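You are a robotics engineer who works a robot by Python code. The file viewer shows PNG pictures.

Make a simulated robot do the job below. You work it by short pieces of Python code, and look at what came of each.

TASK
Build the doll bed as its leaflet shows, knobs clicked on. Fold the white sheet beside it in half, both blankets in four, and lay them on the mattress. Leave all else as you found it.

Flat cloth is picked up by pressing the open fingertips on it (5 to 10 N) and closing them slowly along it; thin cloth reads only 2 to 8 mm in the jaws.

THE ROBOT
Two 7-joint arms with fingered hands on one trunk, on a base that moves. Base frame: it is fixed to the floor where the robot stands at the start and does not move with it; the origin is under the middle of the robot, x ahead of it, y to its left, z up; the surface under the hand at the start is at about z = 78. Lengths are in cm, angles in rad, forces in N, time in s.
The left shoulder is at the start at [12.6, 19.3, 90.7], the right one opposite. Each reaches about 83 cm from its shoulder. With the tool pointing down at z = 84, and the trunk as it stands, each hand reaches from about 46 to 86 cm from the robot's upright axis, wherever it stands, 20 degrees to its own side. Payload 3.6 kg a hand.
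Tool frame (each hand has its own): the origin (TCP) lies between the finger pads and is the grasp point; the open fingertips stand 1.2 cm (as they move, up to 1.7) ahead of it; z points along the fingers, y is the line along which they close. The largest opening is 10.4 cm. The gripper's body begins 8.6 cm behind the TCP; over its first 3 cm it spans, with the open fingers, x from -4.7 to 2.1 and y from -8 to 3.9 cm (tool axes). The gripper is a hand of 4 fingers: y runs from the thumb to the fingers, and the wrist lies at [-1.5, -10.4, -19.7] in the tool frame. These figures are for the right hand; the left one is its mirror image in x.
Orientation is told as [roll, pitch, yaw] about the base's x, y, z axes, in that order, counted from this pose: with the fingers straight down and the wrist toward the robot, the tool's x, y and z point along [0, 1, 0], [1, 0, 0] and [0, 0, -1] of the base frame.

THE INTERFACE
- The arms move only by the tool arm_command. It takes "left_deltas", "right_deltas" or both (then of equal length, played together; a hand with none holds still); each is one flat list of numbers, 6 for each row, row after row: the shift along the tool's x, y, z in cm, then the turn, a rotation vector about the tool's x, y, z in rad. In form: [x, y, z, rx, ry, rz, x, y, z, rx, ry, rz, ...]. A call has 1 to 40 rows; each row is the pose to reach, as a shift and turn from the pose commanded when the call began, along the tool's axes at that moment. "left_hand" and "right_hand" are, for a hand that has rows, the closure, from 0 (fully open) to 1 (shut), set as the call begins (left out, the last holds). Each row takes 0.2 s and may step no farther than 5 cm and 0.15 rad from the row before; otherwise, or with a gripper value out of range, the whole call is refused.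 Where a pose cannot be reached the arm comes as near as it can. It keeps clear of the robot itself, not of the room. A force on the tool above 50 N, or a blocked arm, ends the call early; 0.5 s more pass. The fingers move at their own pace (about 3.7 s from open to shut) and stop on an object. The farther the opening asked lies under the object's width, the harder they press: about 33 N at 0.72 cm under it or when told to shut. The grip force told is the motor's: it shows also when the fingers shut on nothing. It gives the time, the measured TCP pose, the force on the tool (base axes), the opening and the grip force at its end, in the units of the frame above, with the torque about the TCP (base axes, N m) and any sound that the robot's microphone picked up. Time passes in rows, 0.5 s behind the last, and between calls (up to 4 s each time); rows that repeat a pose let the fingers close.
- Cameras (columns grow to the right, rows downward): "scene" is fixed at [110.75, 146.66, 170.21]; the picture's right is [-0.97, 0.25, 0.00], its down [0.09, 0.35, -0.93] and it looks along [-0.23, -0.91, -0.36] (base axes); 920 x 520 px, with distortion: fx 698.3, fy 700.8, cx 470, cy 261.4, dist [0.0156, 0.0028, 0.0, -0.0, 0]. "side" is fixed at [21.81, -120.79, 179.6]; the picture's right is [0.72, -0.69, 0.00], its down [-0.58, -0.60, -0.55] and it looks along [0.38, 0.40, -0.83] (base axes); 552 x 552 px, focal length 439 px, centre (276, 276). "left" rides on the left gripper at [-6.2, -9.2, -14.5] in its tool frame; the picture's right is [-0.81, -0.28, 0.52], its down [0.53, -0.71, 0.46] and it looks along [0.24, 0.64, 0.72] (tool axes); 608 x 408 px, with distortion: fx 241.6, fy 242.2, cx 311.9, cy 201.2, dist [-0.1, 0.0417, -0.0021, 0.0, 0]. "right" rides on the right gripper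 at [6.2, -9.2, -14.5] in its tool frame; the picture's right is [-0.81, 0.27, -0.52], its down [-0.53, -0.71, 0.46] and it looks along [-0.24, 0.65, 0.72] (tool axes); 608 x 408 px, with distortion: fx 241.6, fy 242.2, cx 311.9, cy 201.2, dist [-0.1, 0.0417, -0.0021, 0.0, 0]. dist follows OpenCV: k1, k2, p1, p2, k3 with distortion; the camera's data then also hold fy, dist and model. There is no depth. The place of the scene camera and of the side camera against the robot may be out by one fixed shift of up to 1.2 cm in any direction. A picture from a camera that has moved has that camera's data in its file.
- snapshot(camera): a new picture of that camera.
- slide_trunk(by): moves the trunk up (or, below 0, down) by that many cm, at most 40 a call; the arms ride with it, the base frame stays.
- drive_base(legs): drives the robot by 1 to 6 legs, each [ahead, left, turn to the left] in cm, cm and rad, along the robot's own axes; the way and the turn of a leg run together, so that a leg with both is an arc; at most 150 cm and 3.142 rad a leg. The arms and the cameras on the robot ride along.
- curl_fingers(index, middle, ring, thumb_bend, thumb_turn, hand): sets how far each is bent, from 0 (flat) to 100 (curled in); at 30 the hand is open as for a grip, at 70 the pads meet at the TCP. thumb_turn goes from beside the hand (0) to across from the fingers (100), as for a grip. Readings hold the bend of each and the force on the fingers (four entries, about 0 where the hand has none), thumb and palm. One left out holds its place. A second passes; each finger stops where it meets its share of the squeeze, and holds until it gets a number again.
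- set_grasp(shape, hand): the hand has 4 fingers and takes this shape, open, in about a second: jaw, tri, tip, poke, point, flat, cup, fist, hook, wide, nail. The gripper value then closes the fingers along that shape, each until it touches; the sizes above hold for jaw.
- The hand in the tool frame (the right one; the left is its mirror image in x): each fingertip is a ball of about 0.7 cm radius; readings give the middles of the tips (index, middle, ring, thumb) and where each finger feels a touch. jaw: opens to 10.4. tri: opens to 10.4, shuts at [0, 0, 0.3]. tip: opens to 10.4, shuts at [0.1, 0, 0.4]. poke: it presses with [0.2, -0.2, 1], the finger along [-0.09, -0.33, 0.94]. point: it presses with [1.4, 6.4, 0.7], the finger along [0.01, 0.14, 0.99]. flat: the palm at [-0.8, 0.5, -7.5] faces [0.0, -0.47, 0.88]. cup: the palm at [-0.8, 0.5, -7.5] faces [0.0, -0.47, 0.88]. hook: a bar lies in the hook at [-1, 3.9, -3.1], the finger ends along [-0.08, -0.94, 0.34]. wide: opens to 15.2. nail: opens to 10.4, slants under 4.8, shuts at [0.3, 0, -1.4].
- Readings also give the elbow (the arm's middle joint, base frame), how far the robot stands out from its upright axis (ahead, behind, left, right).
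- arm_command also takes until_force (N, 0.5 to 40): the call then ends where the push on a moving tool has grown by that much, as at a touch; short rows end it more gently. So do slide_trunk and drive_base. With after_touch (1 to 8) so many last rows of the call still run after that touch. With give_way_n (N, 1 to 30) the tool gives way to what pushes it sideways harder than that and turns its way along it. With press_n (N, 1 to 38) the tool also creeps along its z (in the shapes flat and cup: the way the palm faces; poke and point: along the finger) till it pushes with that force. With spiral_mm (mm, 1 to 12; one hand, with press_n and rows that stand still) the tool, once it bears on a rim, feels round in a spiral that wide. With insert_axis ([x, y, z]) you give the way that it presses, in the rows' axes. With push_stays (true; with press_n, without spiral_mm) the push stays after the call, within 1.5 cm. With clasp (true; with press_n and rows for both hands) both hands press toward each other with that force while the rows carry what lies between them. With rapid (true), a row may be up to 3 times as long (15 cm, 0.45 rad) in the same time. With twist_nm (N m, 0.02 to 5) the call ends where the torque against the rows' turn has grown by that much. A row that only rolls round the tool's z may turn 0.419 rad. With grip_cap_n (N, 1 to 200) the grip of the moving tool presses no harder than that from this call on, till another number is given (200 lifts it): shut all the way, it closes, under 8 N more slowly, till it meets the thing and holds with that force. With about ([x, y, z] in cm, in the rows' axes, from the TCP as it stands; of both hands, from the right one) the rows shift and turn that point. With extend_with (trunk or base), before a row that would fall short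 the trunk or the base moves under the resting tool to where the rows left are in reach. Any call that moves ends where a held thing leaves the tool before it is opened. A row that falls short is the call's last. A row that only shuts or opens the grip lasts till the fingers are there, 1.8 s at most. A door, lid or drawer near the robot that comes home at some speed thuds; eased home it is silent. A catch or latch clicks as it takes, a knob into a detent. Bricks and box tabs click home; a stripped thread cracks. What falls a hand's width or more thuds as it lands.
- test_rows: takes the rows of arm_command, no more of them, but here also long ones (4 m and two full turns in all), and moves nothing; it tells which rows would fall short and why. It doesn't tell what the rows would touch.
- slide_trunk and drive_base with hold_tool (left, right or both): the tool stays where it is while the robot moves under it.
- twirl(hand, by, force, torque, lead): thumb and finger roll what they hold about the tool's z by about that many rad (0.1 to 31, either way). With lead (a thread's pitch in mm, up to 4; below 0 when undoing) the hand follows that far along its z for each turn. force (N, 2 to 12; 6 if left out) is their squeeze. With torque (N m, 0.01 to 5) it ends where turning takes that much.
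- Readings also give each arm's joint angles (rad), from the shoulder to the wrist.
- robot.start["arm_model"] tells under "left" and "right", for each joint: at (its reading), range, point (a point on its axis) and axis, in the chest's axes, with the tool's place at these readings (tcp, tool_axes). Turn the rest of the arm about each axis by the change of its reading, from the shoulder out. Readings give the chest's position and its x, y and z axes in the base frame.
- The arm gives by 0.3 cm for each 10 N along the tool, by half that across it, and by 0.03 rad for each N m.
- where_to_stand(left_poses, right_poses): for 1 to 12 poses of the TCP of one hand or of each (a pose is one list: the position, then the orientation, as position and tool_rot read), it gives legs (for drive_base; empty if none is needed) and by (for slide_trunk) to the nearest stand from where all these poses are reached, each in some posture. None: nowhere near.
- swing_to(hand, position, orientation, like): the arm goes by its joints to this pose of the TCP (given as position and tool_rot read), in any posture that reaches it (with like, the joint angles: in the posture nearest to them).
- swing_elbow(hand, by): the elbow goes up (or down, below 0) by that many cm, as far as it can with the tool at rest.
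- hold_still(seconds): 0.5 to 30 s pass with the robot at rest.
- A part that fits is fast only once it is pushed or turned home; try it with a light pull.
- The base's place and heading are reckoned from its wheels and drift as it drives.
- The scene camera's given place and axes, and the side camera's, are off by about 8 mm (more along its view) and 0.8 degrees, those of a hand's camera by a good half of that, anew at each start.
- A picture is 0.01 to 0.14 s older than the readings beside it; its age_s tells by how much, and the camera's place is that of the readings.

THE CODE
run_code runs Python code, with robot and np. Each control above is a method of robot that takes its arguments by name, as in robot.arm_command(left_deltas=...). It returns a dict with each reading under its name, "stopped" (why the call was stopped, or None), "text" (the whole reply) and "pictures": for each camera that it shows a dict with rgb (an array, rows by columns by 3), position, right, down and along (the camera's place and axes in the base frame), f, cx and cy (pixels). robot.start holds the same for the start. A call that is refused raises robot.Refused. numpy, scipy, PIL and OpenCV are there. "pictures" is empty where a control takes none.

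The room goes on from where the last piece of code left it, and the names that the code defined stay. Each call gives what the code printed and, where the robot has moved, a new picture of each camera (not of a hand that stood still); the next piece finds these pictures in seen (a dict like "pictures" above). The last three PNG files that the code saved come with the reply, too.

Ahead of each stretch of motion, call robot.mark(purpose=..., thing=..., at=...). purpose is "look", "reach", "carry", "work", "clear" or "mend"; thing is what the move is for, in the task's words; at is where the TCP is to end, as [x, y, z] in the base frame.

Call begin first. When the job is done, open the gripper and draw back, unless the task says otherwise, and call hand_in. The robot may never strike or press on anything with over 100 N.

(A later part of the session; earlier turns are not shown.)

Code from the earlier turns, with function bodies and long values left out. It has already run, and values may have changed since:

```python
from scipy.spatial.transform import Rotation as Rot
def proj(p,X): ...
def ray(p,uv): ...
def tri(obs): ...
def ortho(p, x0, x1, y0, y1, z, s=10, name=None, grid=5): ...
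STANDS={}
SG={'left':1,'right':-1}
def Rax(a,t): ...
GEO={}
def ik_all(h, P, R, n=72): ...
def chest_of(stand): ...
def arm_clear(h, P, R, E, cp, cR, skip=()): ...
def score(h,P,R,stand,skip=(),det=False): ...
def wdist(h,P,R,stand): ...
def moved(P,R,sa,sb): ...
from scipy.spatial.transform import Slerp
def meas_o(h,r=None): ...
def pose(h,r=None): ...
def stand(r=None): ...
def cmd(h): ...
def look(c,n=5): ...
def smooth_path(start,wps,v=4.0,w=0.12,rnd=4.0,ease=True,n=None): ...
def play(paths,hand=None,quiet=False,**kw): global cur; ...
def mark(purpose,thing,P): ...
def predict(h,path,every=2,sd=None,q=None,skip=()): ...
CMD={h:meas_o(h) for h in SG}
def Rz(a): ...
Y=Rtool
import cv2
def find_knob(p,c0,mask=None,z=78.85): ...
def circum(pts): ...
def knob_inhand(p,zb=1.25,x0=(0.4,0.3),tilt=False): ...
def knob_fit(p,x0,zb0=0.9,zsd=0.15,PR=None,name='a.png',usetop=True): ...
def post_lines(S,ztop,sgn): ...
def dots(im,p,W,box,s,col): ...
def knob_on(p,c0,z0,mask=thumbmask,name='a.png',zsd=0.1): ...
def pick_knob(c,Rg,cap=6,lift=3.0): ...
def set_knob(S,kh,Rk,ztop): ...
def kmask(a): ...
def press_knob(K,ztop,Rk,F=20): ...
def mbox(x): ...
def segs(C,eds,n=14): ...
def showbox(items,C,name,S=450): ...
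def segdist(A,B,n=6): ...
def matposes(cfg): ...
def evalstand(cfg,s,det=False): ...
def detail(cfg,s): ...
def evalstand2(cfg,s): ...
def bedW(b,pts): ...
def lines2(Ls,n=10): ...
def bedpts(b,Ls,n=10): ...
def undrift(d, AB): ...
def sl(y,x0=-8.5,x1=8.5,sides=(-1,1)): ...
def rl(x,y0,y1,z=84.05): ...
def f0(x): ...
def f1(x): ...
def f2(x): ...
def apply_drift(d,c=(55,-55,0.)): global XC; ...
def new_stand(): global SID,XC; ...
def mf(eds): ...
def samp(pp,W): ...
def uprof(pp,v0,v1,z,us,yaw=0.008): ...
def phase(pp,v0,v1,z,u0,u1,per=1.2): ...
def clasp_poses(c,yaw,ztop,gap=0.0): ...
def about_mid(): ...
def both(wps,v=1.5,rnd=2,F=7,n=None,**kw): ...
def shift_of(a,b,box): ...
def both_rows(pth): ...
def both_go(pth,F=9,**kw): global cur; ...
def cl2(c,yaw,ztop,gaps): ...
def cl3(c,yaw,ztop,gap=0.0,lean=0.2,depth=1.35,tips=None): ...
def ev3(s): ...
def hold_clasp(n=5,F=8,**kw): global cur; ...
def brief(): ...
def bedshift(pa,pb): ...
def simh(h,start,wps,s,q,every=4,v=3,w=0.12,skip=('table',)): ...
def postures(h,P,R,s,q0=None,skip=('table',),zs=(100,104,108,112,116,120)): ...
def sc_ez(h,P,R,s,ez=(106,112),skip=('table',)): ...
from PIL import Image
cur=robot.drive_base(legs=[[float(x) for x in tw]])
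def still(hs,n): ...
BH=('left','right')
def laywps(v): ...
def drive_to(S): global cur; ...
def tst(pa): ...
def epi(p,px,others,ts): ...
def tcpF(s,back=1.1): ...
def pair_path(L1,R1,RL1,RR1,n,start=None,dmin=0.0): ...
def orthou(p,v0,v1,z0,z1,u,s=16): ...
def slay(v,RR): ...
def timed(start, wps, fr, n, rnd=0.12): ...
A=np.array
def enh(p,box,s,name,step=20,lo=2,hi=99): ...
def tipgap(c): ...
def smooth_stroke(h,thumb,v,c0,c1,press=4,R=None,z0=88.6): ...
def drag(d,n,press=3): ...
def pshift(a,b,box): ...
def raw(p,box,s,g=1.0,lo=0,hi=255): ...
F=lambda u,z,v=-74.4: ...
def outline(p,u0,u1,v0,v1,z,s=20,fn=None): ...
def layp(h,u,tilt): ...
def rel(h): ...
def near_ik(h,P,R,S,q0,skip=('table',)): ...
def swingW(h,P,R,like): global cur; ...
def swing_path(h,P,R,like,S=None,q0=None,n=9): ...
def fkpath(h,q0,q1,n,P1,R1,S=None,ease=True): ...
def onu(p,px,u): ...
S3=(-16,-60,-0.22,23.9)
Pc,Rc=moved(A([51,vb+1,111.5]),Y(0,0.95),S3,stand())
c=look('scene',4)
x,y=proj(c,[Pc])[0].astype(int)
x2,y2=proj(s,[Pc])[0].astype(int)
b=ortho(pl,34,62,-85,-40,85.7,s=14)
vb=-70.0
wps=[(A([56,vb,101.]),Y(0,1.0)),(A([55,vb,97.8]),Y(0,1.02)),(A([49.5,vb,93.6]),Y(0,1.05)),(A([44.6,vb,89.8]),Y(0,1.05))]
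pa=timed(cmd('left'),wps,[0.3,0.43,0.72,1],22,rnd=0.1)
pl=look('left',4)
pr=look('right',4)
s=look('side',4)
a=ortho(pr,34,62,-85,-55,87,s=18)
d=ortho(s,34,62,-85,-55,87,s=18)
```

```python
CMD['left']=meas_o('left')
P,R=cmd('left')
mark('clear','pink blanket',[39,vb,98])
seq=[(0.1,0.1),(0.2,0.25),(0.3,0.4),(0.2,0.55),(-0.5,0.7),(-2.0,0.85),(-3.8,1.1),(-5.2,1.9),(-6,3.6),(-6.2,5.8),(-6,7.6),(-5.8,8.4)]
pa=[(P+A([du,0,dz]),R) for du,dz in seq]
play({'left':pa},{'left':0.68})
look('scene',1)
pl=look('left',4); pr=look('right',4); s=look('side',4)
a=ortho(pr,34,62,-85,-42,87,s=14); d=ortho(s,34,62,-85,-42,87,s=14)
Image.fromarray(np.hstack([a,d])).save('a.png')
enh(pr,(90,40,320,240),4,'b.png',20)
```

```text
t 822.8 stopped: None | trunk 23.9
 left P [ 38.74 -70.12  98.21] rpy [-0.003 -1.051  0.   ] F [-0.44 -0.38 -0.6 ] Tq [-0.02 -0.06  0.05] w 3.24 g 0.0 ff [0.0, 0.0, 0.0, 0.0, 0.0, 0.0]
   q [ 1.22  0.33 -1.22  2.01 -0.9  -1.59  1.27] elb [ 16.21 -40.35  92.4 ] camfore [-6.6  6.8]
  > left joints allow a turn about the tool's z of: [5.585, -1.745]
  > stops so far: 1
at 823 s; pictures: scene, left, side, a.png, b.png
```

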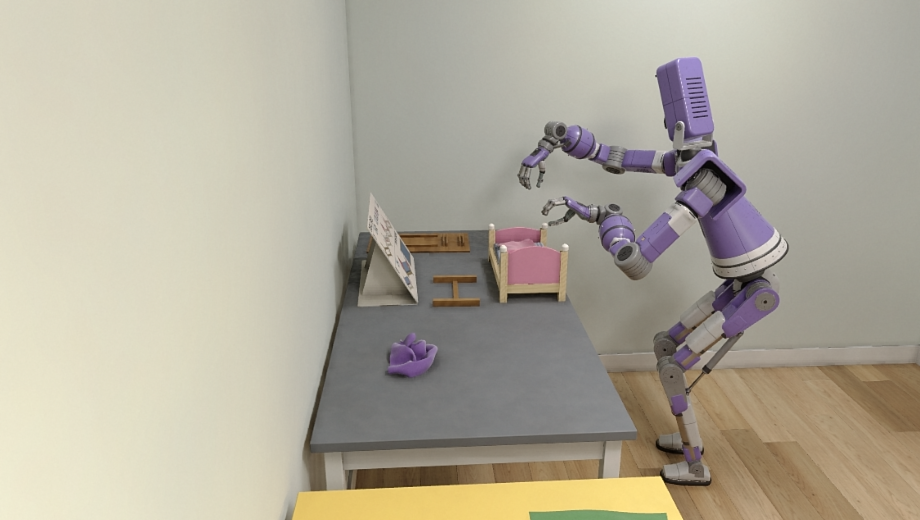

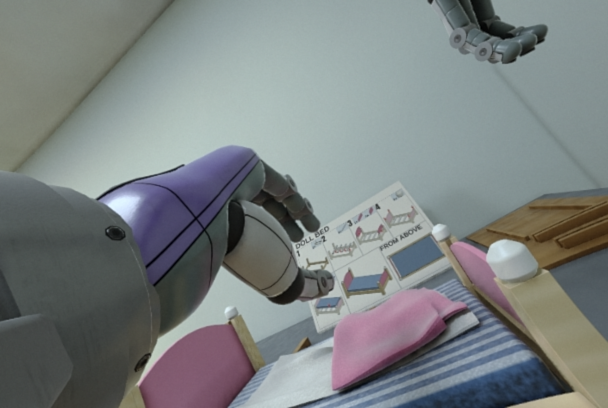

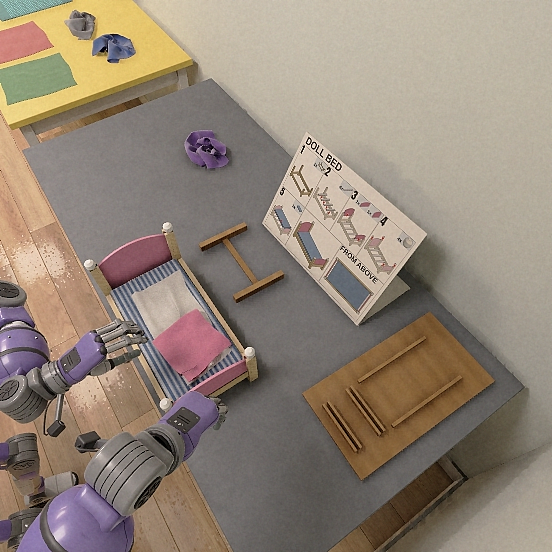

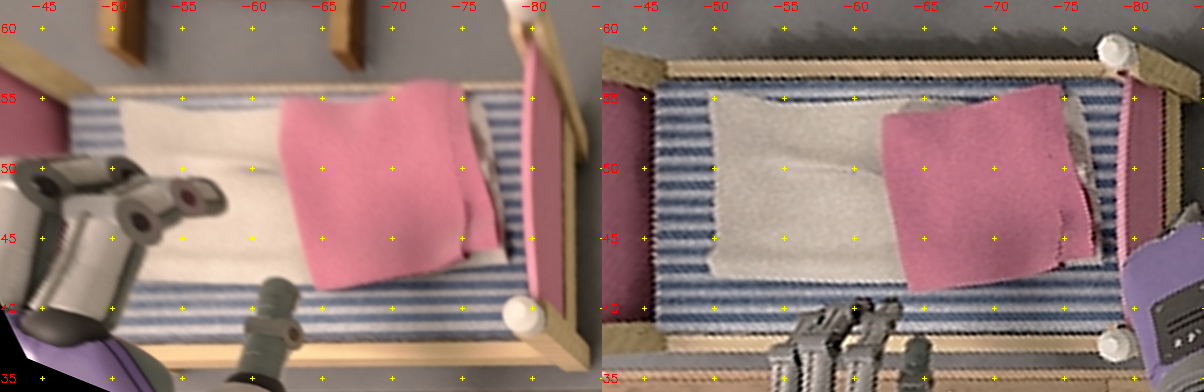

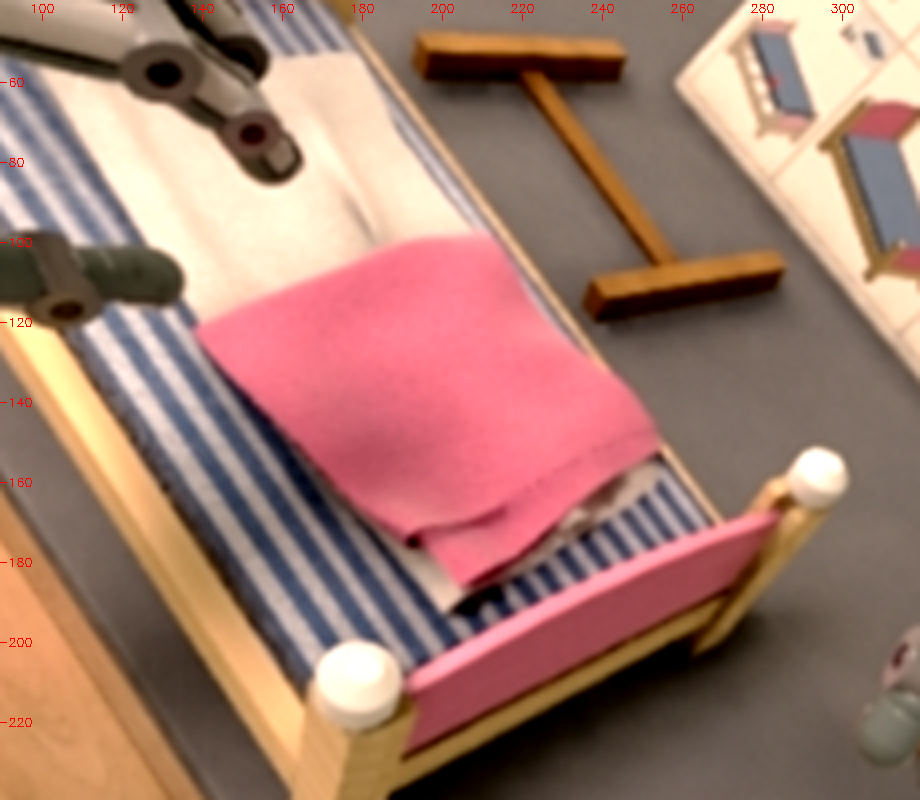

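```python
print({k:np.round(v[:2],1) for k,v in STANDS.items()})
for S in [(4,-5,0,23.9),(10,-5,0,23.9),(4,-5,0,14),(8,-5,0,14),(10,-5,0,18),(6,5,0,16),(6,-15,0,16)]:
    out=[]
    for h in BH:
        out.append([round(float(score(h,[86,-5,83],R,S,skip=('table',))),1) for R in (Y(0,0),Y(0,0.4),Rz(-SG[h]*0.7)@Y(0,0.3),Rz(SG[h]*0.5)@Y(0,0.3))])
    print(S,out,round(wdist('left',[86,-5,83],Y(0,0.2),S),1),round(wdist('right',[86,-5,83],Y(0,0.2),S),1))
```

```text
{1: array([ 19.7, -95.7]), 2: array([ 14. , -32.9]), 3: array([ 16.8, -42.4]), 4: array([-7.1,  0.4]), 5: array([ -6.4, -42.2]), 6: array([-4.4,  5.7]), 7: array([-15.4,  -6.5]), 8: array([-17.5, -60. ])}
(4, -5, 0, 23.9) [[-9.0, -9.0, -9.0, -9.0], [-9.0, -9.0, -9.0, -9.0]] 65.3 65.2
(10, -5, 0, 23.9) [[-9.0, 5.2, -9.0, -9.0], [-9.0, 5.3, -9.0, -9.0]] 59.7 59.7
(4, -5, 0, 14) [[-9.0, 3.6, -9.0, -9.0], [-9.0, 3.6, -9.0, -9.0]] 61.3 61.2
(8, -5, 0, 14) [[-9.0, 5.3, 5.3, 1.1], [-9.0, 5.4, 5.3, 1.2]] 57.5 57.4
(10, -5, 0, 18) [[0.7, 5.9, 6.0, 2.5], [0.9, 5.9, 6.1, 2.5]] 56.9 56.9
(6, 5, 0, 16) [[-9.0, -9.0, -9.0, -9.0], [-9.0, 7.4, -9.0, 3.7]] 63.7 57.8
(6, -15, 0, 16) [[-9.0, 7.4, -9.0, 3.7], [-9.0, -9.0, -9.0, -9.0]] 57.8 63.6
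at 823 s; pictures: none, as the robot has not moved
```

```python
for h in BH: CMD[h]=meas_o(h)
S4=(14,-5,0,23.9)
mark('reach','purple blanket',[84,-5,84])
tl=moved(A([73,8,104.]),Rz(-0.15)@Y(0,0.2),S4,stand()); tr=moved(A([73,-18,104.]),Rz(0.15)@Y(0,0.2),S4,stand())
print(tl[0],tr[0])
pl_=timed(cmd('left'),[tl],[1],12); pr_=timed(cmd('right'),[tr],[1],12)
if tst({'left':pl_,'right':pr_}):
    play({'left':pl_,'right':pr_},{'left':0.66,'right':0.66})
    drive_to(S4)
pl=look('left',6); pr=look('right',6); s=look('side',6); c=look('scene',6)
def crop(p,P,r,sc,g=0.75):
    x,y=np.round(proj(p,[P])[0]).astype(int); H,W=p['rgb'].shape[:2]; x0=int(np.clip(x-r,0,W-2*r)); y0=int(np.clip(y-r,0,H-2*r))
    return enh(p,(x0,y0,x0+2*r,y0+2*r),sc,None,20 if r>35 else 10,lo=0.5,hi=99.5)
H0=[86,-5,81]
Image.fromarray(np.hstack([crop(pl,H0,75,4),crop(pr,H0,75,4)])).save('a.png')
a=ortho(pl,70,100,-20,35,78,s=10); b=ortho(pr,70,100,-20,35,78,s=10)
Image.fromarray(np.vstack([a,b])).save('b.png')
```

```text
[ 43.16 -60.32 104.  ] [ 37.24 -85.63 104.  ]
t 825.7 stopped: None | trunk 23.9
 left P [ 43.17 -60.32 104.04] rpy [-0.003 -0.197 -0.377] F [-0.34 -0.36 -0.5 ] Tq [-0.01 -0.07  0.04] w 3.45 g 0.1 ff [0.1, 0.0, 0.1, 0.1, 0.0, 0.0]
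   q [ 1.54  0.59 -0.62  1.97  0.68 -1.66  0.65] elb [ 21.78 -33.02 103.1 ] camfore [-2.5  9.1]
 right P [ 37.24 -85.68 103.99] rpy [ 0.002 -0.199 -0.078] F [ 0.33 -0.15  1.3 ] Tq [0.05 0.15 0.02] w 3.48 g 0.1 ff [0.0, 0.0, 0.0, 0.1, 0.1, 0.0]
   q [ 1.74  0.72 -0.92  1.97  0.81 -1.51  0.84] elb [   4.89 -104.61  108.3 ] camfore [-4.6  8.3]
  > left joints allow a turn about the tool's z of: [3.316, -2.443]
  > right joints allow a turn about the tool's z of: [2.443, -3.316]
  > stops so far: 1
twist [24.86 57.89  0.23]
t 831.0 stopped: None | trunk 23.9
 left P [ 72.52   9.22 103.98] rpy [-0.005 -0.199 -0.143] F [-0.18 -0.13 -0.6 ] Tq [-0.01 -0.06  0.02] w 3.45 g 0.1 ff [0.0, 0.1, 0.1, 0.0, 0.1, 0.0]
   q [ 1.54  0.59 -0.62  1.97  0.68 -1.66  0.65] elb [ 45.25  30.74 103.  ] camfore [-2.5  9.1]
 right P [ 72.59 -16.82 103.97] rpy [-0.    -0.197  0.155] F [ 0.02 -0.1   1.3 ] Tq [0.02 0.13 0.01] w 3.48 g 0.0 ff [0.0, 0.0, 0.1, 0.0, 0.0, 0.0]
   q [ 1.74  0.72 -0.92  1.97  0.81 -1.51  0.84] elb [ 45.53 -42.83 108.3 ] camfore [-4.6  8.3]
  > stops so far: 1
[13.74 -4.88  0.   23.94]
at 831 s; pictures: scene, right, left, side, a.png, b.png
```

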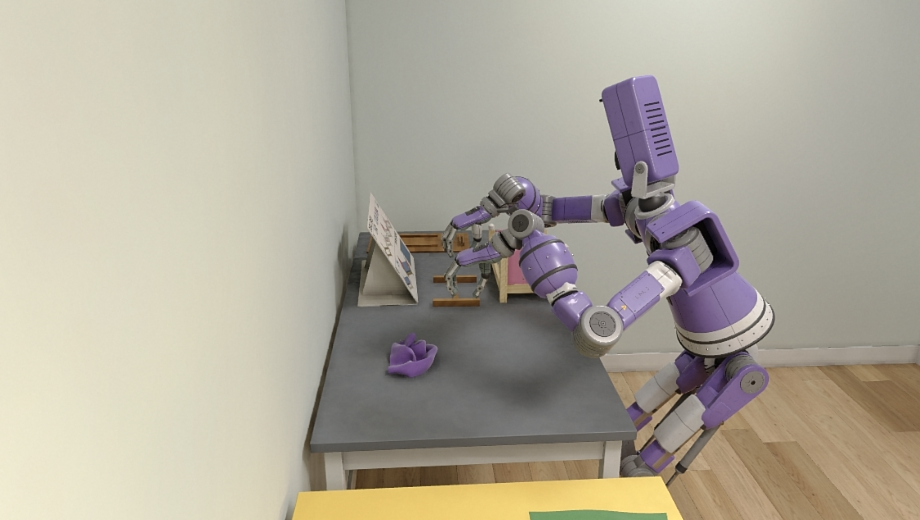

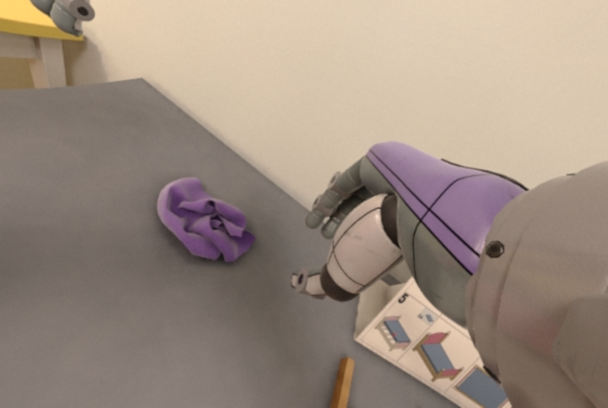

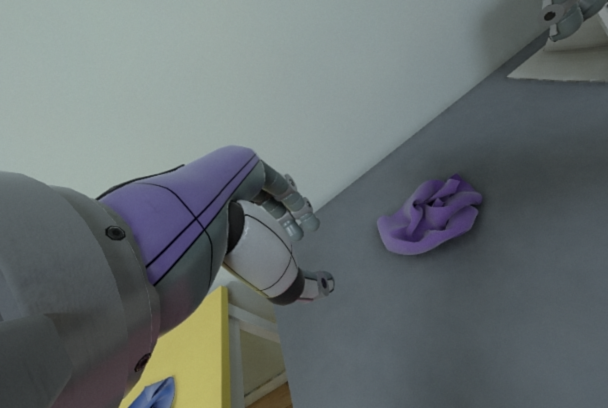

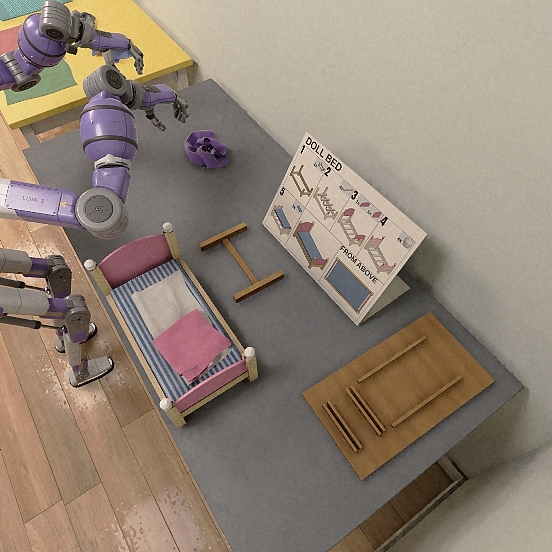

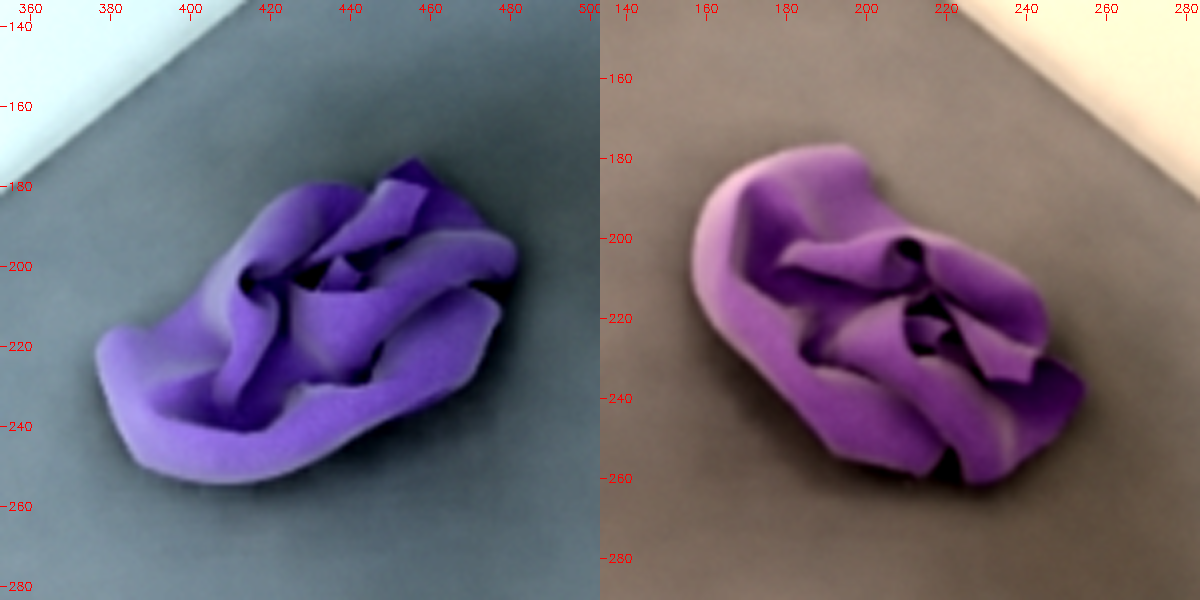

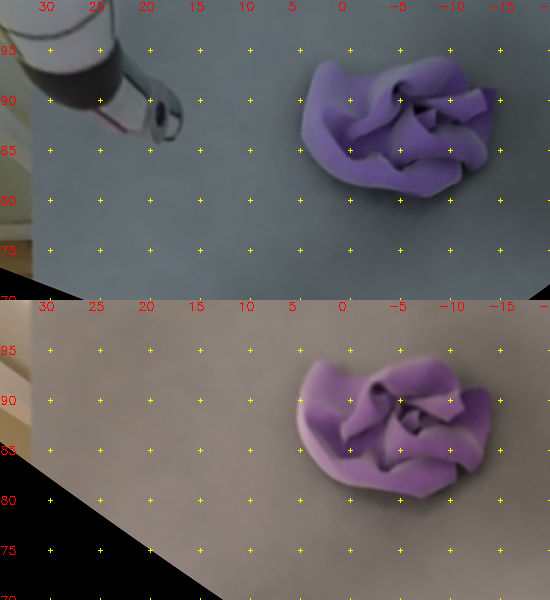

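```python
pl=look('left',12); pr=look('right',12); s=look('side',10); c=look('scene',10)
def big(p,box,sc,g=0.7,step=10):
    x0,y0,x1,y1=box; im=p['rgb'][y0:y1,x0:x1].astype(np.float32); a,b=np.percentile(im.mean(2),[0.2,99.7])
    im=np.clip((im-a*0.6)/(b*1.15-a*0.6),0,1)**g*255; im=cv2.resize(im,None,fx=sc,fy=sc,interpolation=cv2.INTER_LANCZOS4).clip(0,255).astype(np.uint8).copy()
    for x in range((x0//step+1)*step,x1,step): cv2.putText(im,str(x),(int((x-x0+.5)*sc)-12,12),0,.4,(255,0,0),1); cv2.line(im,(int((x-x0+.5)*sc),14),(int((x-x0+.5)*sc),20),(255,0,0))
    for y in range((y0//step+1)*step,y1,step): cv2.putText(im,str(y),(8,int((y-y0+.5)*sc)+4),0,.4,(255,0,0),1); cv2.line(im,(0,int((y-y0+.5)*sc)),(6,int((y-y0+.5)*sc)),(255,0,0))
    return im
Image.fromarray(np.hstack([big(pl,(405,168,485,238),8),big(pr,(180,192,260,262),8)])).save('a.png')
Image.fromarray(np.hstack([big(c,(383,326,441,380),11),big(s,(178,123,236,177),11)])).save('b.png')
```

```text
at 831 s; pictures: a.png, b.png
```

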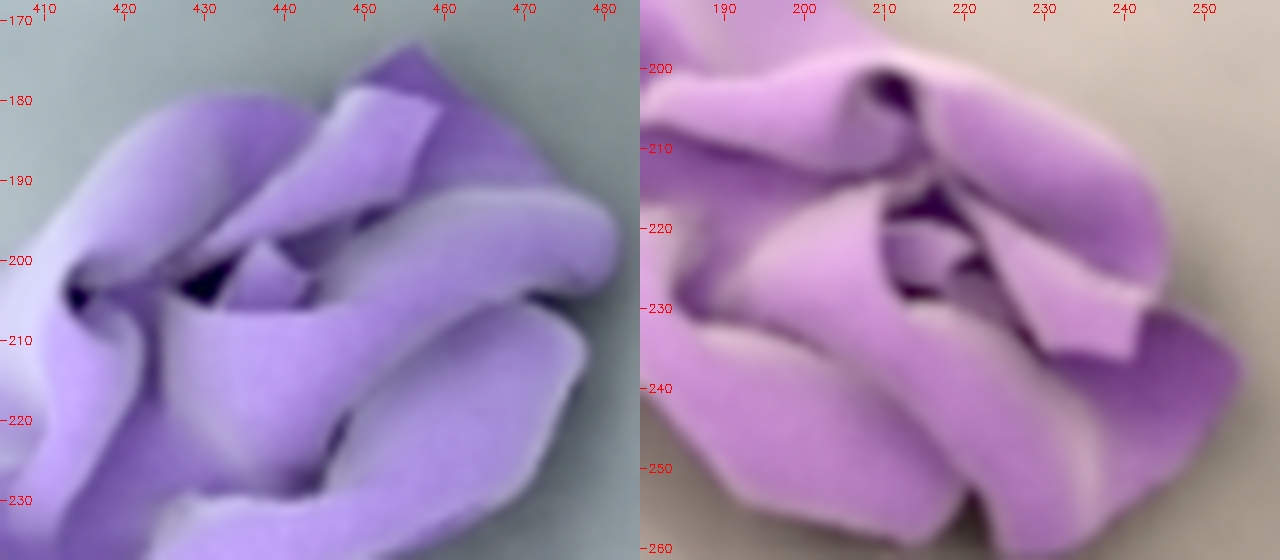

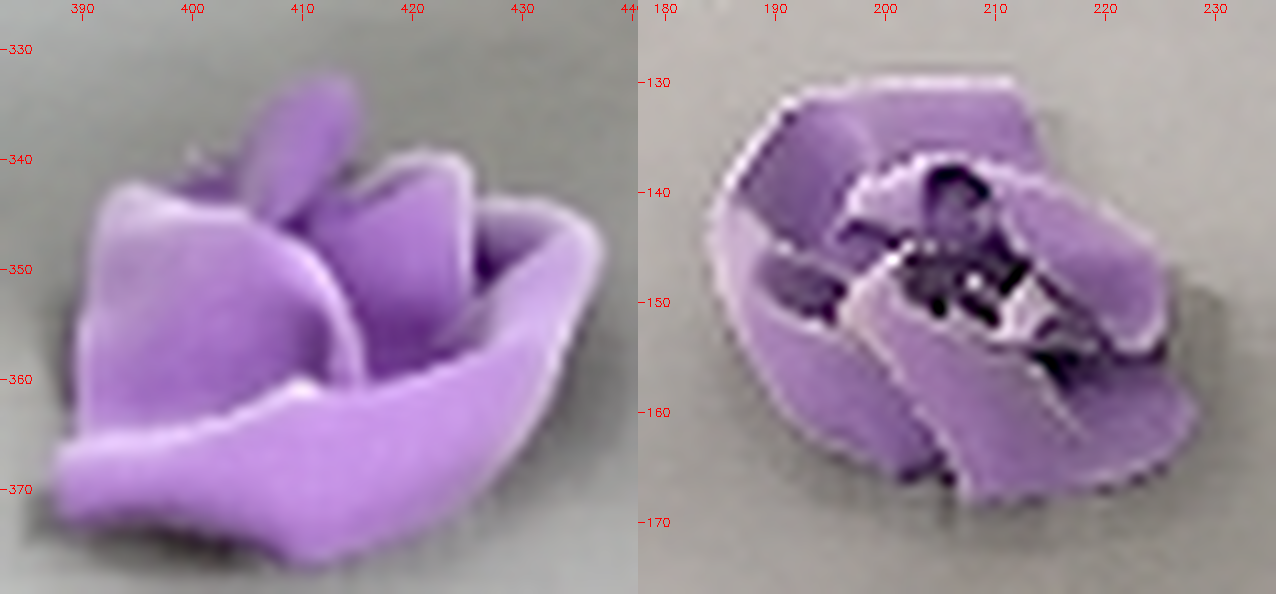

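```python
pts={'corner':((459.5,181),(240.8,236.5)),'kinkA':((448.5,178.5),(243,229)),'kinkB':((454.5,193),(230.5,235.2)),'base':((427,200),(218,213.5)),'small corner':((437.3,197),(221.5,222)),
'low tip':((456.3,173),(255,238)),'wall l':((425.5,204),(210,215)),'wall r':((481,199),(229,261)),'outer r':((477.5,211),(214,259)),'outer mid':((471,227),(193,254)),'outer l':((378,219),(196,177)),'hole':((414.5,204),(211,202.5)),'tipL':((408,236),(178,207))}
for k,(a,b) in pts.items():
    P,e=tri([(pl,a),(pr,b)]); print(k,P,np.round(np.abs(e).max(),1),'scene',proj(c,[P])[0],'side',proj(s,[P])[0])
```

```text
corner [ 85.69 -11.59  82.47] 0.1 scene [414.34 335.37] side [211.53 152.47]
kinkA [ 87.65 -11.04  82.12] 0.5 scene [407.25 337.61] side [216.12 150.03]
kinkB [ 85.56 -10.03  80.99] 0.4 scene [414.92 342.72] side [209.43 153.47]
base [87.29 -5.89 81.57] 0.0 scene [408.48 348.04] side [207.65 143.01]
small corner [86.32 -7.39 81.67] 0.4 scene [412.08 345.04] side [207.25 146.42]
low tip [ 89.52 -13.81  79.78] 0.3 scene [400.93 340.84] side [226.11 158.23]
wall l [86.29 -5.11 81.69] 1.5 scene [412.14 348.9 ] side [203.81 142.54]
wall r [ 82.79 -12.61  78.9 ] 0.2 scene [424.96 344.88] side [206.71 166.22]
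outer r [ 81.22 -10.46  79.25] 0.3 scene [430.71 347.17] side [199.12 163.47]
outer mid [79.28 -7.5  80.03] 0.2 scene [437.97 349.43] side [189.21 158.76]
outer l [92.51  2.69 79.44] 0.4 scene [388.2  371.51] side [209.61 128.53]
hole [87.74 -3.75 82.19] 0.0 scene [406.63 349.76] side [205.46 137.42]
tipL [85.61  0.43 78.41] 0.7 scene [414.95 369.8 ] side [195.6  141.96]
at 831 s; pictures: none, as the robot has not moved
```

```python
apply_drift([0,-0.9,0])
for h in BH: CMD[h]=meas_o(h)
CN=A([85.69,-12.49,82.47]); kA=A([87.65,-11.94,82.12]); kB=A([85.56,-10.93,80.99])
G=CN+0.55*(kA-CN)+0.55*(kB-CN); print(G)
def Rz_tool(R,a): return R@Rax([0,0,1],a)
RP=Rz_tool(Rz(0.9)@Y(0,0.7),-0.3); print(RP.T)
RP2=Rz_tool(Rz(0.9)@Y(0,0.7),0.3); print(RP2.T)
nrm=np.cross(kA-CN,kB-CN); nrm/=np.linalg.norm(nrm); print(nrm,RP[:,1]@nrm,RP2[:,1]@nrm)
RPk=RP if RP[:,1]@nrm>RP2[:,1]@nrm else RP2
for S in [stand(),(15,-1,0.25,23.9),(17,-1,0.3,23.9),(15,-1,0.25,18)]:
    print(np.round(S,2),round(wdist('right',G,RPk,S),1))
    s0=moved(*pose('right'),stand(),S); s0=(s0[0]+A([0,0,S[3]-23.9]),s0[1])
    q=simh('right',s0,[(G-6*RPk[:,2],RPk),(G,RPk)],S,np.array(cur['right_joint angles']),every=4)
```

```text
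[ 86.7  -11.33  81.46]
[[-0.89  0.42 -0.19]
 [ 0.22  0.76  0.62]
 [ 0.4   0.5  -0.76]]
[[-0.61  0.77  0.19]
 [ 0.69  0.39  0.62]
 [ 0.4   0.5  -0.76]]
[-0.06  0.68  0.73] 0.9506381307927412 0.670454866939683
[13.74 -5.78  0.   23.94] 62.5
0 [ 73.77 -17.38 102.2 ] [ 1.65  0.73 -0.93  1.92  0.79 -1.33  0.73] elb [ 44.08 -44.17 107.08] room 4.4 self 12.2 dq 0.18 cam [-4.7  8.2]
4 [ 78.5  -16.02  94.95] [ 1.51  0.78 -1.02  1.66  1.05 -0.64  0.13] elb [ 41.88 -45.25 104.12] room 1.6 self 12.7 dq 0.23 cam [-3.4  8.9]
8 [ 83.22 -14.67  87.7 ] [ 1.36  0.43 -0.65  0.96  1.9  -0.84 -1.42] elb [ 44.52 -36.43  98.35] room 1.0 self 9.2 dq 0.34 cam [2.6 9.1]
10 [ 85.55 -12.78  83.66] no ik
11 [ 86.7  -11.33  81.46] no ik
[15.   -1.    0.25 23.9 ] 58.2
0 [ 76.02   0.09 101.96] [ 1.64  0.81 -0.93  1.96  0.81 -1.31  0.74] elb [ 52.86 -32.91 107.4 ] room 8.6 self 13.0 dq 0.20 cam [-4.8  8.1]
4 [80.19 -7.2  93.94] [ 1.38  1.09 -0.97  1.76  1.23 -0.49 -0.01] elb [ 46.47 -40.32 106.13] room 3.9 self 15.7 dq 0.31 cam [-3.4  8.8]
8 [ 84.37 -14.26  85.9 ] [ 1.1   0.78 -0.42  1.03  2.17 -0.96 -1.64] elb [ 46.75 -34.52  97.89] room 2.6 self 12.9 dq 0.27 cam [3.3 8.9]
10 [ 86.7  -11.33  81.46] [ 1.22  0.6  -0.45  0.72  2.14 -1.01 -1.82] elb [ 49.73 -29.26  97.42] room 7.2 self 11.1 dq 0.18 cam [3.3 8.9]
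[17.  -1.   0.3 23.9] 55.9
0 [ 77.52   2.95 102.15] [ 1.64  0.81 -0.93  1.97  0.81 -1.33  0.75] elb [ 56.41 -31.01 107.45] room 9.5 self 13.0 dq 0.18 cam [-4.8  8.1]
4 [80.59 -4.88 94.87] [ 1.37  1.16 -0.96  1.88  1.05 -0.55  0.24] elb [ 49.35 -40.04 107.07] room 4.8 self 16.3 dq 0.20 cam [-4.2  8.5]
8 [ 83.65 -12.71  87.59] [ 0.9   0.97 -0.4   1.38  2.17 -0.71 -1.42] elb [ 46.25 -38.34  99.13] room -0.6 self 14.8 dq 0.30 cam [1.4 9.4]
11 [ 86.7  -11.33  81.46] [ 1.05  0.74 -0.43  0.96  2.22 -0.91 -1.76] elb [ 49.6  -32.25  96.44] room 4.9 self 12.4 dq 0.13 cam [2.6 9.1]
[15.   -1.    0.25 18.  ] 54.6
0 [76.15 -0.14 96.56] [ 1.7   0.83 -0.87  2.02  0.82 -1.34  0.73] elb [ 53.9  -33.2  100.81] room 4.4 self 13.2 dq 0.17 cam [-4.6  8.3]
4 [80.85 -8.34 90.5 ] [ 1.44  1.16 -0.88  1.79  1.43 -0.5  -0.21] elb [ 46.74 -41.33 100.86] room -1.4 self 16.4 dq 0.41 cam [-2.6  9.1]
8 [ 85.53 -12.8   83.69] [ 1.2   0.82 -0.4   1.18  2.09 -0.92 -1.49] elb [ 47.97 -35.21  92.48] room 2.0 self 13.4 dq 0.09 cam [3.2 8.9]
9 [ 86.7  -11.33  81.46] [ 1.23  0.74 -0.41  1.07  2.07 -0.93 -1.55] elb [ 49.07 -33.06  91.7 ] room 4.1 self 12.6 dq 0.11 cam [3.2 8.9]
at 831 s; pictures: none, as the robot has not moved
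```

```python
def follow(h,path,S=None,q=None,skip=('table',)):
    S=S or stand(); q=np.array(cur[h+'_joint angles']) if q is None else q; cp,cR=chest_of(S); mr=ms=mg=99; tot=0; md=0; rng=GEO[h]['rng']
    for P,R in path:
        Q,E=ik_all(h,cR.T@(P-cp),cR.T@R,120)
        if len(Q)==0: return None
        j=np.argmin(((Q-q)**2).sum(1)); d=np.abs(Q[j]-q); tot+=d.sum(); md=max(md,d.max()); q=Q[j]
        a,b=arm_clear(h,P,R,E[j:j+1],cp,cR,skip); mr=min(mr,a[0]); ms=min(ms,b[0]); mg=min(mg,np.minimum(q-rng[:,0],rng[:,1]-q).min())
    return dict(room=mr,slf=ms,mg=mg,tot=tot,md=md,q=q,elb=cp+cR@E[j])
inw=(kA-CN)+(kB-CN); inw/=np.linalg.norm(inw)
res=[]
for h in BH:
  for az in np.arange(-0.4,1.3,0.3):
    for tl_ in (0.4,0.6,0.8,1.0):
        z=A([np.sin(tl_)*np.cos(az),np.sin(tl_)*np.sin(az),-np.cos(tl_)])
        if z@inw<0.55: continue
        for sg in (1,-1):
          for rr in (-0.4,0,0.4):
            y=sg*(nrm-z*(nrm@z)); y/=np.linalg.norm(y); R=np.c_[np.cross(y,z),y,z]@Rax([0,0,1],rr)
            if abs(R[:,1]@nrm)<0.78: continue
            if wdist(h,G,R,stand())>58: continue
            f=follow(h,smooth_path(cmd(h),[(G-7*z,R),(G,R)],v=4,w=0.14,rnd=0,ease=False))
            if f: res.append((min(f['room'],f['slf'],f['mg']*20),h,round(az,1),tl_,sg,rr,round(abs(R[:,1]@nrm),2),round(z@inw,2),f,R))
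res.sort(key=lambda x:-x[0])
for r_ in res[:14]: f=r_[8]; print(round(r_[0],1),r_[1:8],'room %.1f self %.1f mg %.2f tot %.1f md %.2f'%(f['room'],f['slf'],f['mg'],f['tot'],f['md']),f['q'],f['elb'])
```

```text
5.4 ('left', np.float64(0.2), 1.0, -1, -0.4, np.float64(0.87), np.float64(0.85)) room 27.7 self 5.4 mg 0.45 tot 6.0 md 0.28 [ 1.62  0.06 -1.38  0.84  0.85 -0.51 -1.09] [ 49.24  12.67 102.5 ]
1.9 ('right', np.float64(1.1), 0.8, -1, -0.4, np.float64(0.92), np.float64(0.96)) room 1.9 self 6.2 mg 0.51 tot 4.2 md 0.20 [ 1.48  0.13 -0.77  0.85  0.5  -1.15  1.93] [ 48.01 -27.06 100.03]
1.2 ('right', np.float64(0.5), 1.0, -1, 0.4, np.float64(0.91), np.float64(0.96)) room 1.2 self 5.1 mg 0.12 tot 6.1 md 0.31 [ 1.43 -0.01 -0.54  0.83  0.29 -1.31  2.85] [ 47.49 -23.15  99.09]
1.1 ('right', np.float64(0.8), 0.8, -1, -0.4, np.float64(0.91), np.float64(0.98)) room 1.1 self 6.1 mg 0.51 tot 4.6 md 0.23 [ 1.43  0.12 -0.84  0.97  0.27 -1.19  2.24] [ 47.16 -26.7   98.53]
1.0 ('right', np.float64(0.2), 0.6, 1, 0, np.float64(0.83), np.float64(0.83)) room 1.0 self 8.1 mg 0.60 tot 6.6 md 0.43 [ 1.49  0.34 -1.05  0.87  1.7  -0.51 -1.39] [ 46.98 -33.04 100.18]
0.6 ('right', np.float64(0.5), 0.8, -1, -0.4, np.float64(0.88), np.float64(0.94)) room 0.6 self 5.3 mg 0.44 tot 5.1 md 0.27 [ 1.44  0.05 -0.91  0.92  0.06 -1.29  2.49] [ 47.21 -24.12  98.56]
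0.2 ('right', np.float64(0.8), 1.0, -1, 0, np.float64(1.0), np.float64(1.0)) room 0.2 self 6.0 mg 0.50 tot 5.0 md 0.25 [ 1.39  0.11 -0.67  0.95  0.4  -1.19  2.44] [ 46.73 -26.67  97.86]
0.1 ('right', np.float64(0.5), 1.0, -1, 0, np.float64(0.99), np.float64(0.96)) room 0.1 self 5.2 mg 0.27 tot 5.7 md 0.28 [ 1.36  0.03 -0.69  0.97  0.1  -1.26  2.73] [ 46.17 -24.11  96.98]
-0.0 ('right', np.float64(0.2), 1.0, -1, 0, np.float64(0.94), np.float64(0.85)) room -0.0 self 4.2 mg 0.02 tot 6.7 md 0.34 [ 1.41 -0.12 -0.69  0.78 -0.14 -1.33  2.98] [ 46.68 -19.56  98.59]
-0.2 ('right', np.float64(0.2), 0.8, 1, -0.4, np.float64(0.82), np.float64(0.86)) room -0.2 self 8.0 mg 0.58 tot 8.1 md 0.48 [ 1.44  0.33 -0.95  0.84  1.83 -0.59 -1.94] [ 46.5  -32.74  99.22]
-0.5 ('right', np.float64(1.1), 1.0, -1, -0.4, np.float64(0.92), np.float64(0.98)) room -0.5 self 6.3 mg 0.53 tot 4.5 md 0.18 [ 1.33  0.14 -0.55  0.97  0.48 -1.04  1.85] [ 45.67 -27.94  96.5 ]
-0.7 ('right', np.float64(0.2), 1.0, 1, -0.4, np.float64(0.87), np.float64(0.85)) room -0.7 self 9.0 mg 0.56 tot 6.2 md 0.29 [ 1.62  0.44 -1.63  0.91  0.32  0.33  0.02] [ 47.33 -35.55 102.56]
-0.9 ('right', np.float64(0.2), 1.0, -1, -0.4, np.float64(0.87), np.float64(0.85)) room -0.9 self 4.5 mg 0.10 tot 6.1 md 0.31 [ 1.41 -0.04 -0.99  0.83 -0.19 -1.32  2.9 ] [ 46.51 -21.32  97.85]
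-0.9 ('right', np.float64(0.2), 0.8, 1, 0, np.float64(0.89), np.float64(0.86)) room -0.9 self 8.9 mg 0.57 tot 7.7 md 0.72 [ 1.73  0.43 -1.84  0.99  1.12  0.23 -0.22] [ 48.33 -35.59 105.04]
at 831 s; pictures: none, as the robot has not moved
```

```python
def frameZN(az,tl_,nrm,sg=1,rr=0):
    z=A([np.sin(tl_)*np.cos(az),np.sin(tl_)*np.sin(az),-np.cos(tl_)]); y=sg*(nrm-z*(nrm@z)); y/=np.linalg.norm(y); return np.c_[np.cross(y,z),y,z]@Rax([0,0,1],rr)
G=CN+0.62*(kA-CN)+0.62*(kB-CN)
for az,tl_ in ((0.4,0.6),(0.3,0.65),(0.35,0.55)):
    RP=frameZN(az,tl_,nrm); T=G-0.35*RP[:,2]+0.25*RP[:,0]
    Rm=Slerp([0,1],Rot.from_matrix([cmd('right')[1],RP]))([0.6]).as_matrix()[0]
    pa=timed(cmd('right'),[(A([82,-12.5,98.]),Rm),(T-6*RP[:,2],RP)],[0.55,1],16,rnd=0.2)
    print(az,tl_,T,wdist('right',T,RP,stand()),follow('right',pa+[(T,RP)]),tst({'right':pa+[(T-3*RP[:,2],RP),(T,RP)]}))
```

```text
0.4 0.6 [ 86.44 -11.17  81.52] 58.336942194838166 {'room': np.float64(0.35269022704688524), 'slf': np.float64(7.426877417796316), 'mg': np.float64(0.5251026974550375), 'tot': np.float64(7.00200524043668), 'md': np.float64(0.4254942808811313), 'q': array([ 1.46,  0.26, -0.81,  0.7 ,  1.78, -0.71, -1.67]), 'elb': array([ 47.22, -30.95,  99.65])} True
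0.3 0.65 [ 86.43 -11.14  81.5 ] 57.021357691373375 {'room': np.float64(-0.5781794179513398), 'slf': np.float64(7.953789940330386), 'mg': np.float64(0.5232138957961874), 'tot': np.float64(6.733292450497156), 'md': np.float64(0.4328438741270575), 'q': array([ 1.42,  0.32, -0.9 ,  0.86,  1.76, -0.55, -1.57]), 'elb': array([ 46.14, -32.67,  98.61])} True
0.35 0.55 [ 86.44 -11.16  81.53] 58.37548464477531 {'room': np.float64(1.2093704408211199), 'slf': np.float64(7.375620234188439), 'mg': np.float64(0.52428417304403), 'tot': np.float64(6.653538841312968), 'md': np.float64(0.4145087078479168), 'q': array([ 1.49,  0.26, -0.86,  0.7 ,  1.72, -0.72, -1.58]), 'elb': array([ 47.69, -30.75, 100.42])} True
at 831 s; pictures: scene, side
```

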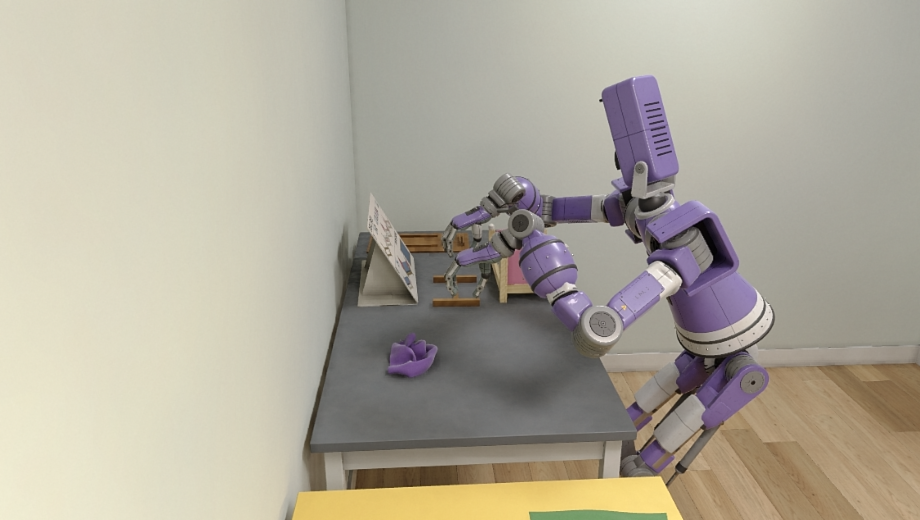

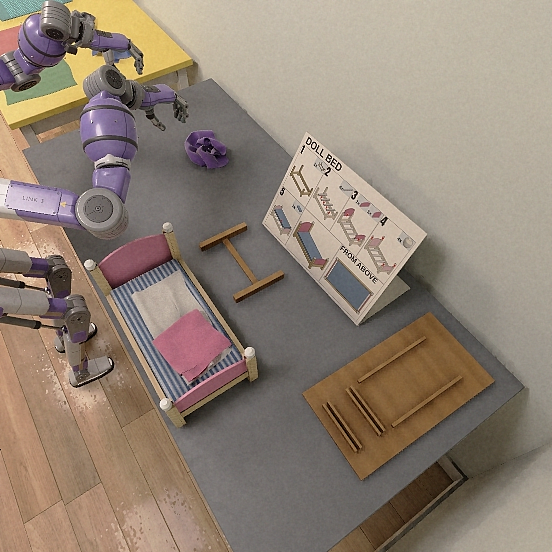

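```python
def onv(p,px,v):
    d=ray(p,px); o=np.array(p['position']); return o+d*((v-o[1])/d[:,1])[:,None]
print(onv(c,[(603,460),(619,460),(325,465),(345,465)],27.5))
print('knees',tri([(s,(78,327)),(c,(640,410))]))
RP=frameZN(0.4,0.6,nrm); T=G-0.35*RP[:,2]+0.25*RP[:,0]
for S in [(14,2,0.05,23.9),(14,3,0.12,23.9),(12,3,0.2,23.9)]:
    s0=moved(*pose('right'),stand(),S)
    Rm=Slerp([0,1],Rot.from_matrix([s0[1],RP]))([0.6]).as_matrix()[0]
    pa=timed(s0,[(A([82,-9,98.]),Rm),(T-6*RP[:,2],RP)],[0.55,1],16,rnd=0.2)
    print(S,s0[0],round(wdist('right',T,RP,S),1),follow('right',pa+[(T,RP)],S))
```

```text
[[ 41.38  27.5   67.83]
 [ 37.5   27.5   67.64]
 [106.4   27.5   69.74]
 [101.87  27.5   69.5 ]]
knees (array([ 19.21, -22.55,  48.  ]), [array([-12.5,   2.7]), array([-12.3,   1.9])])
(14, 2, 0.05, 23.9) [ 73.36  -7.06 103.97] 57.8 {'room': np.float64(3.8572315346261625), 'slf': np.float64(9.694468234413204), 'mg': np.float64(0.5279758313985379), 'tot': np.float64(7.350217549379705), 'md': np.float64(0.3829343490084933), 'q': array([ 1.44,  0.48, -0.85,  0.77,  1.99, -0.77, -1.77]), 'elb': array([ 46.91, -28.23, 100.1 ])}
(14, 3, 0.12, 23.9) [ 73.85  -1.89 103.97] 56.9 {'room': np.float64(4.160862463089529), 'slf': np.float64(11.159715854083668), 'mg': np.float64(0.5295849535333919), 'tot': np.float64(7.606936670855944), 'md': np.float64(0.344275435240359), 'q': array([ 1.39,  0.63, -0.87,  0.87,  2.06, -0.74, -1.76]), 'elb': array([ 47.02, -29.07, 100.19])}
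(12, 3, 0.2, 23.9) [ 72.05   2.91 103.97] 57.6 {'room': np.float64(4.824630313302036), 'slf': np.float64(11.332366218766698), 'mg': np.float64(0.5319154353571764), 'tot': np.float64(7.723159645714142), 'md': np.float64(0.3655080403559734), 'q': array([ 1.33,  0.63, -0.64,  0.8 ,  1.93, -0.83, -1.77]), 'elb': array([ 46.7 , -27.02,  99.49])}
at 831 s; pictures: none, as the robot has not moved
```

```python
drive_to((14,2,0.06,23.9))
s0=cmd('right')
Rm=Slerp([0,1],Rot.from_matrix([s0[1],RP]))([0.55]).as_matrix()[0]
pa=timed(s0,[(A([82.5,-8.5,98.5]),Rm),(T-6.5*RP[:,2],RP)],[0.55,1],18,rnd=0.2)
print(follow('right',pa+[(T,RP)]))
mark('reach','purple blanket',T)
if tst({'right':pa+[(T-3*RP[:,2],RP),(T,RP)]}):
    play({'right':pa},{'right':0.7})
pl=look('left',8); pr=look('right',8)
Image.fromarray(np.hstack([crop(pl,CN,60,5),crop(pr,CN,100,3)])).save('a.png')
print(proj(pl,[CN,kA,kB]),proj(pr,[CN,kA,kB]))
```

```text
twist [0.5  7.77 0.06]
t 832.7 stopped: None | trunk 23.9
 left P [ 71.71  19.76 104.02] rpy [-0.003 -0.199 -0.08 ] F [-0.24 -0.35 -0.3 ] Tq [ 0.03 -0.06  0.03] w 3.45 g 0.0 ff [0.0, 0.0, 0.1, 0.0, 0.0, 0.0]
   q [ 1.54  0.59 -0.62  1.97  0.68 -1.66  0.65] elb [ 43.31  39.55 103.  ] camfore [-2.5  9.1]
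 right P [ 73.42  -6.21 104.  ] rpy [ 0.    -0.199  0.218] F [ 0.23 -0.16  0.7 ] Tq [0.03 0.1  0.03] w 3.48 g 0.0 ff [0.0, 0.0, 0.1, 0.1, 0.0, 0.1]
   q [ 1.74  0.72 -0.92  1.97  0.81 -1.51  0.84] elb [ 48.02 -33.78 108.3 ] camfore [-4.6  8.3]
  > stops so far: 1
[14.23  2.31  0.06 23.94]
{'room': np.float64(3.7312567910311856), 'slf': np.float64(9.93606530375737), 'mg': np.float64(0.522521570933574), 'tot': np.float64(7.369850125624174), 'md': np.float64(0.3921971923138754), 'q': array([ 1.4 ,  0.51, -0.8 ,  0.8 ,  1.94, -0.78, -1.75]), 'elb': array([ 46.82, -28.28,  99.62])}
t 836.7 stopped: None | trunk 23.9
 right P [ 83.02 -12.54  86.84] rpy [-0.47  -0.386  1.332] F [ 0.25 -0.26  0.9 ] Tq [-0.02  0.09  0.07] w 3.15 g 0.1 ff [0.0, 0.1, 0.0, 0.0, 0.1, 0.1]
   q [ 1.38  0.74 -0.82  1.24  1.84 -0.72 -1.42] elb [ 43.89 -34.57 100.6 ] camfore [1.5 9.3]
  > right joints allow a turn about the tool's z of: [0.349, -2.094]
  > stops so far: 1
[[529.37 137.16]
 [515.23 136.54]
 [521.25 150.15]] [[284.16 276.02]
 [291.46 277.82]
 [268.93 265.46]]
at 837 s; pictures: scene, right, left, side, a.png
```

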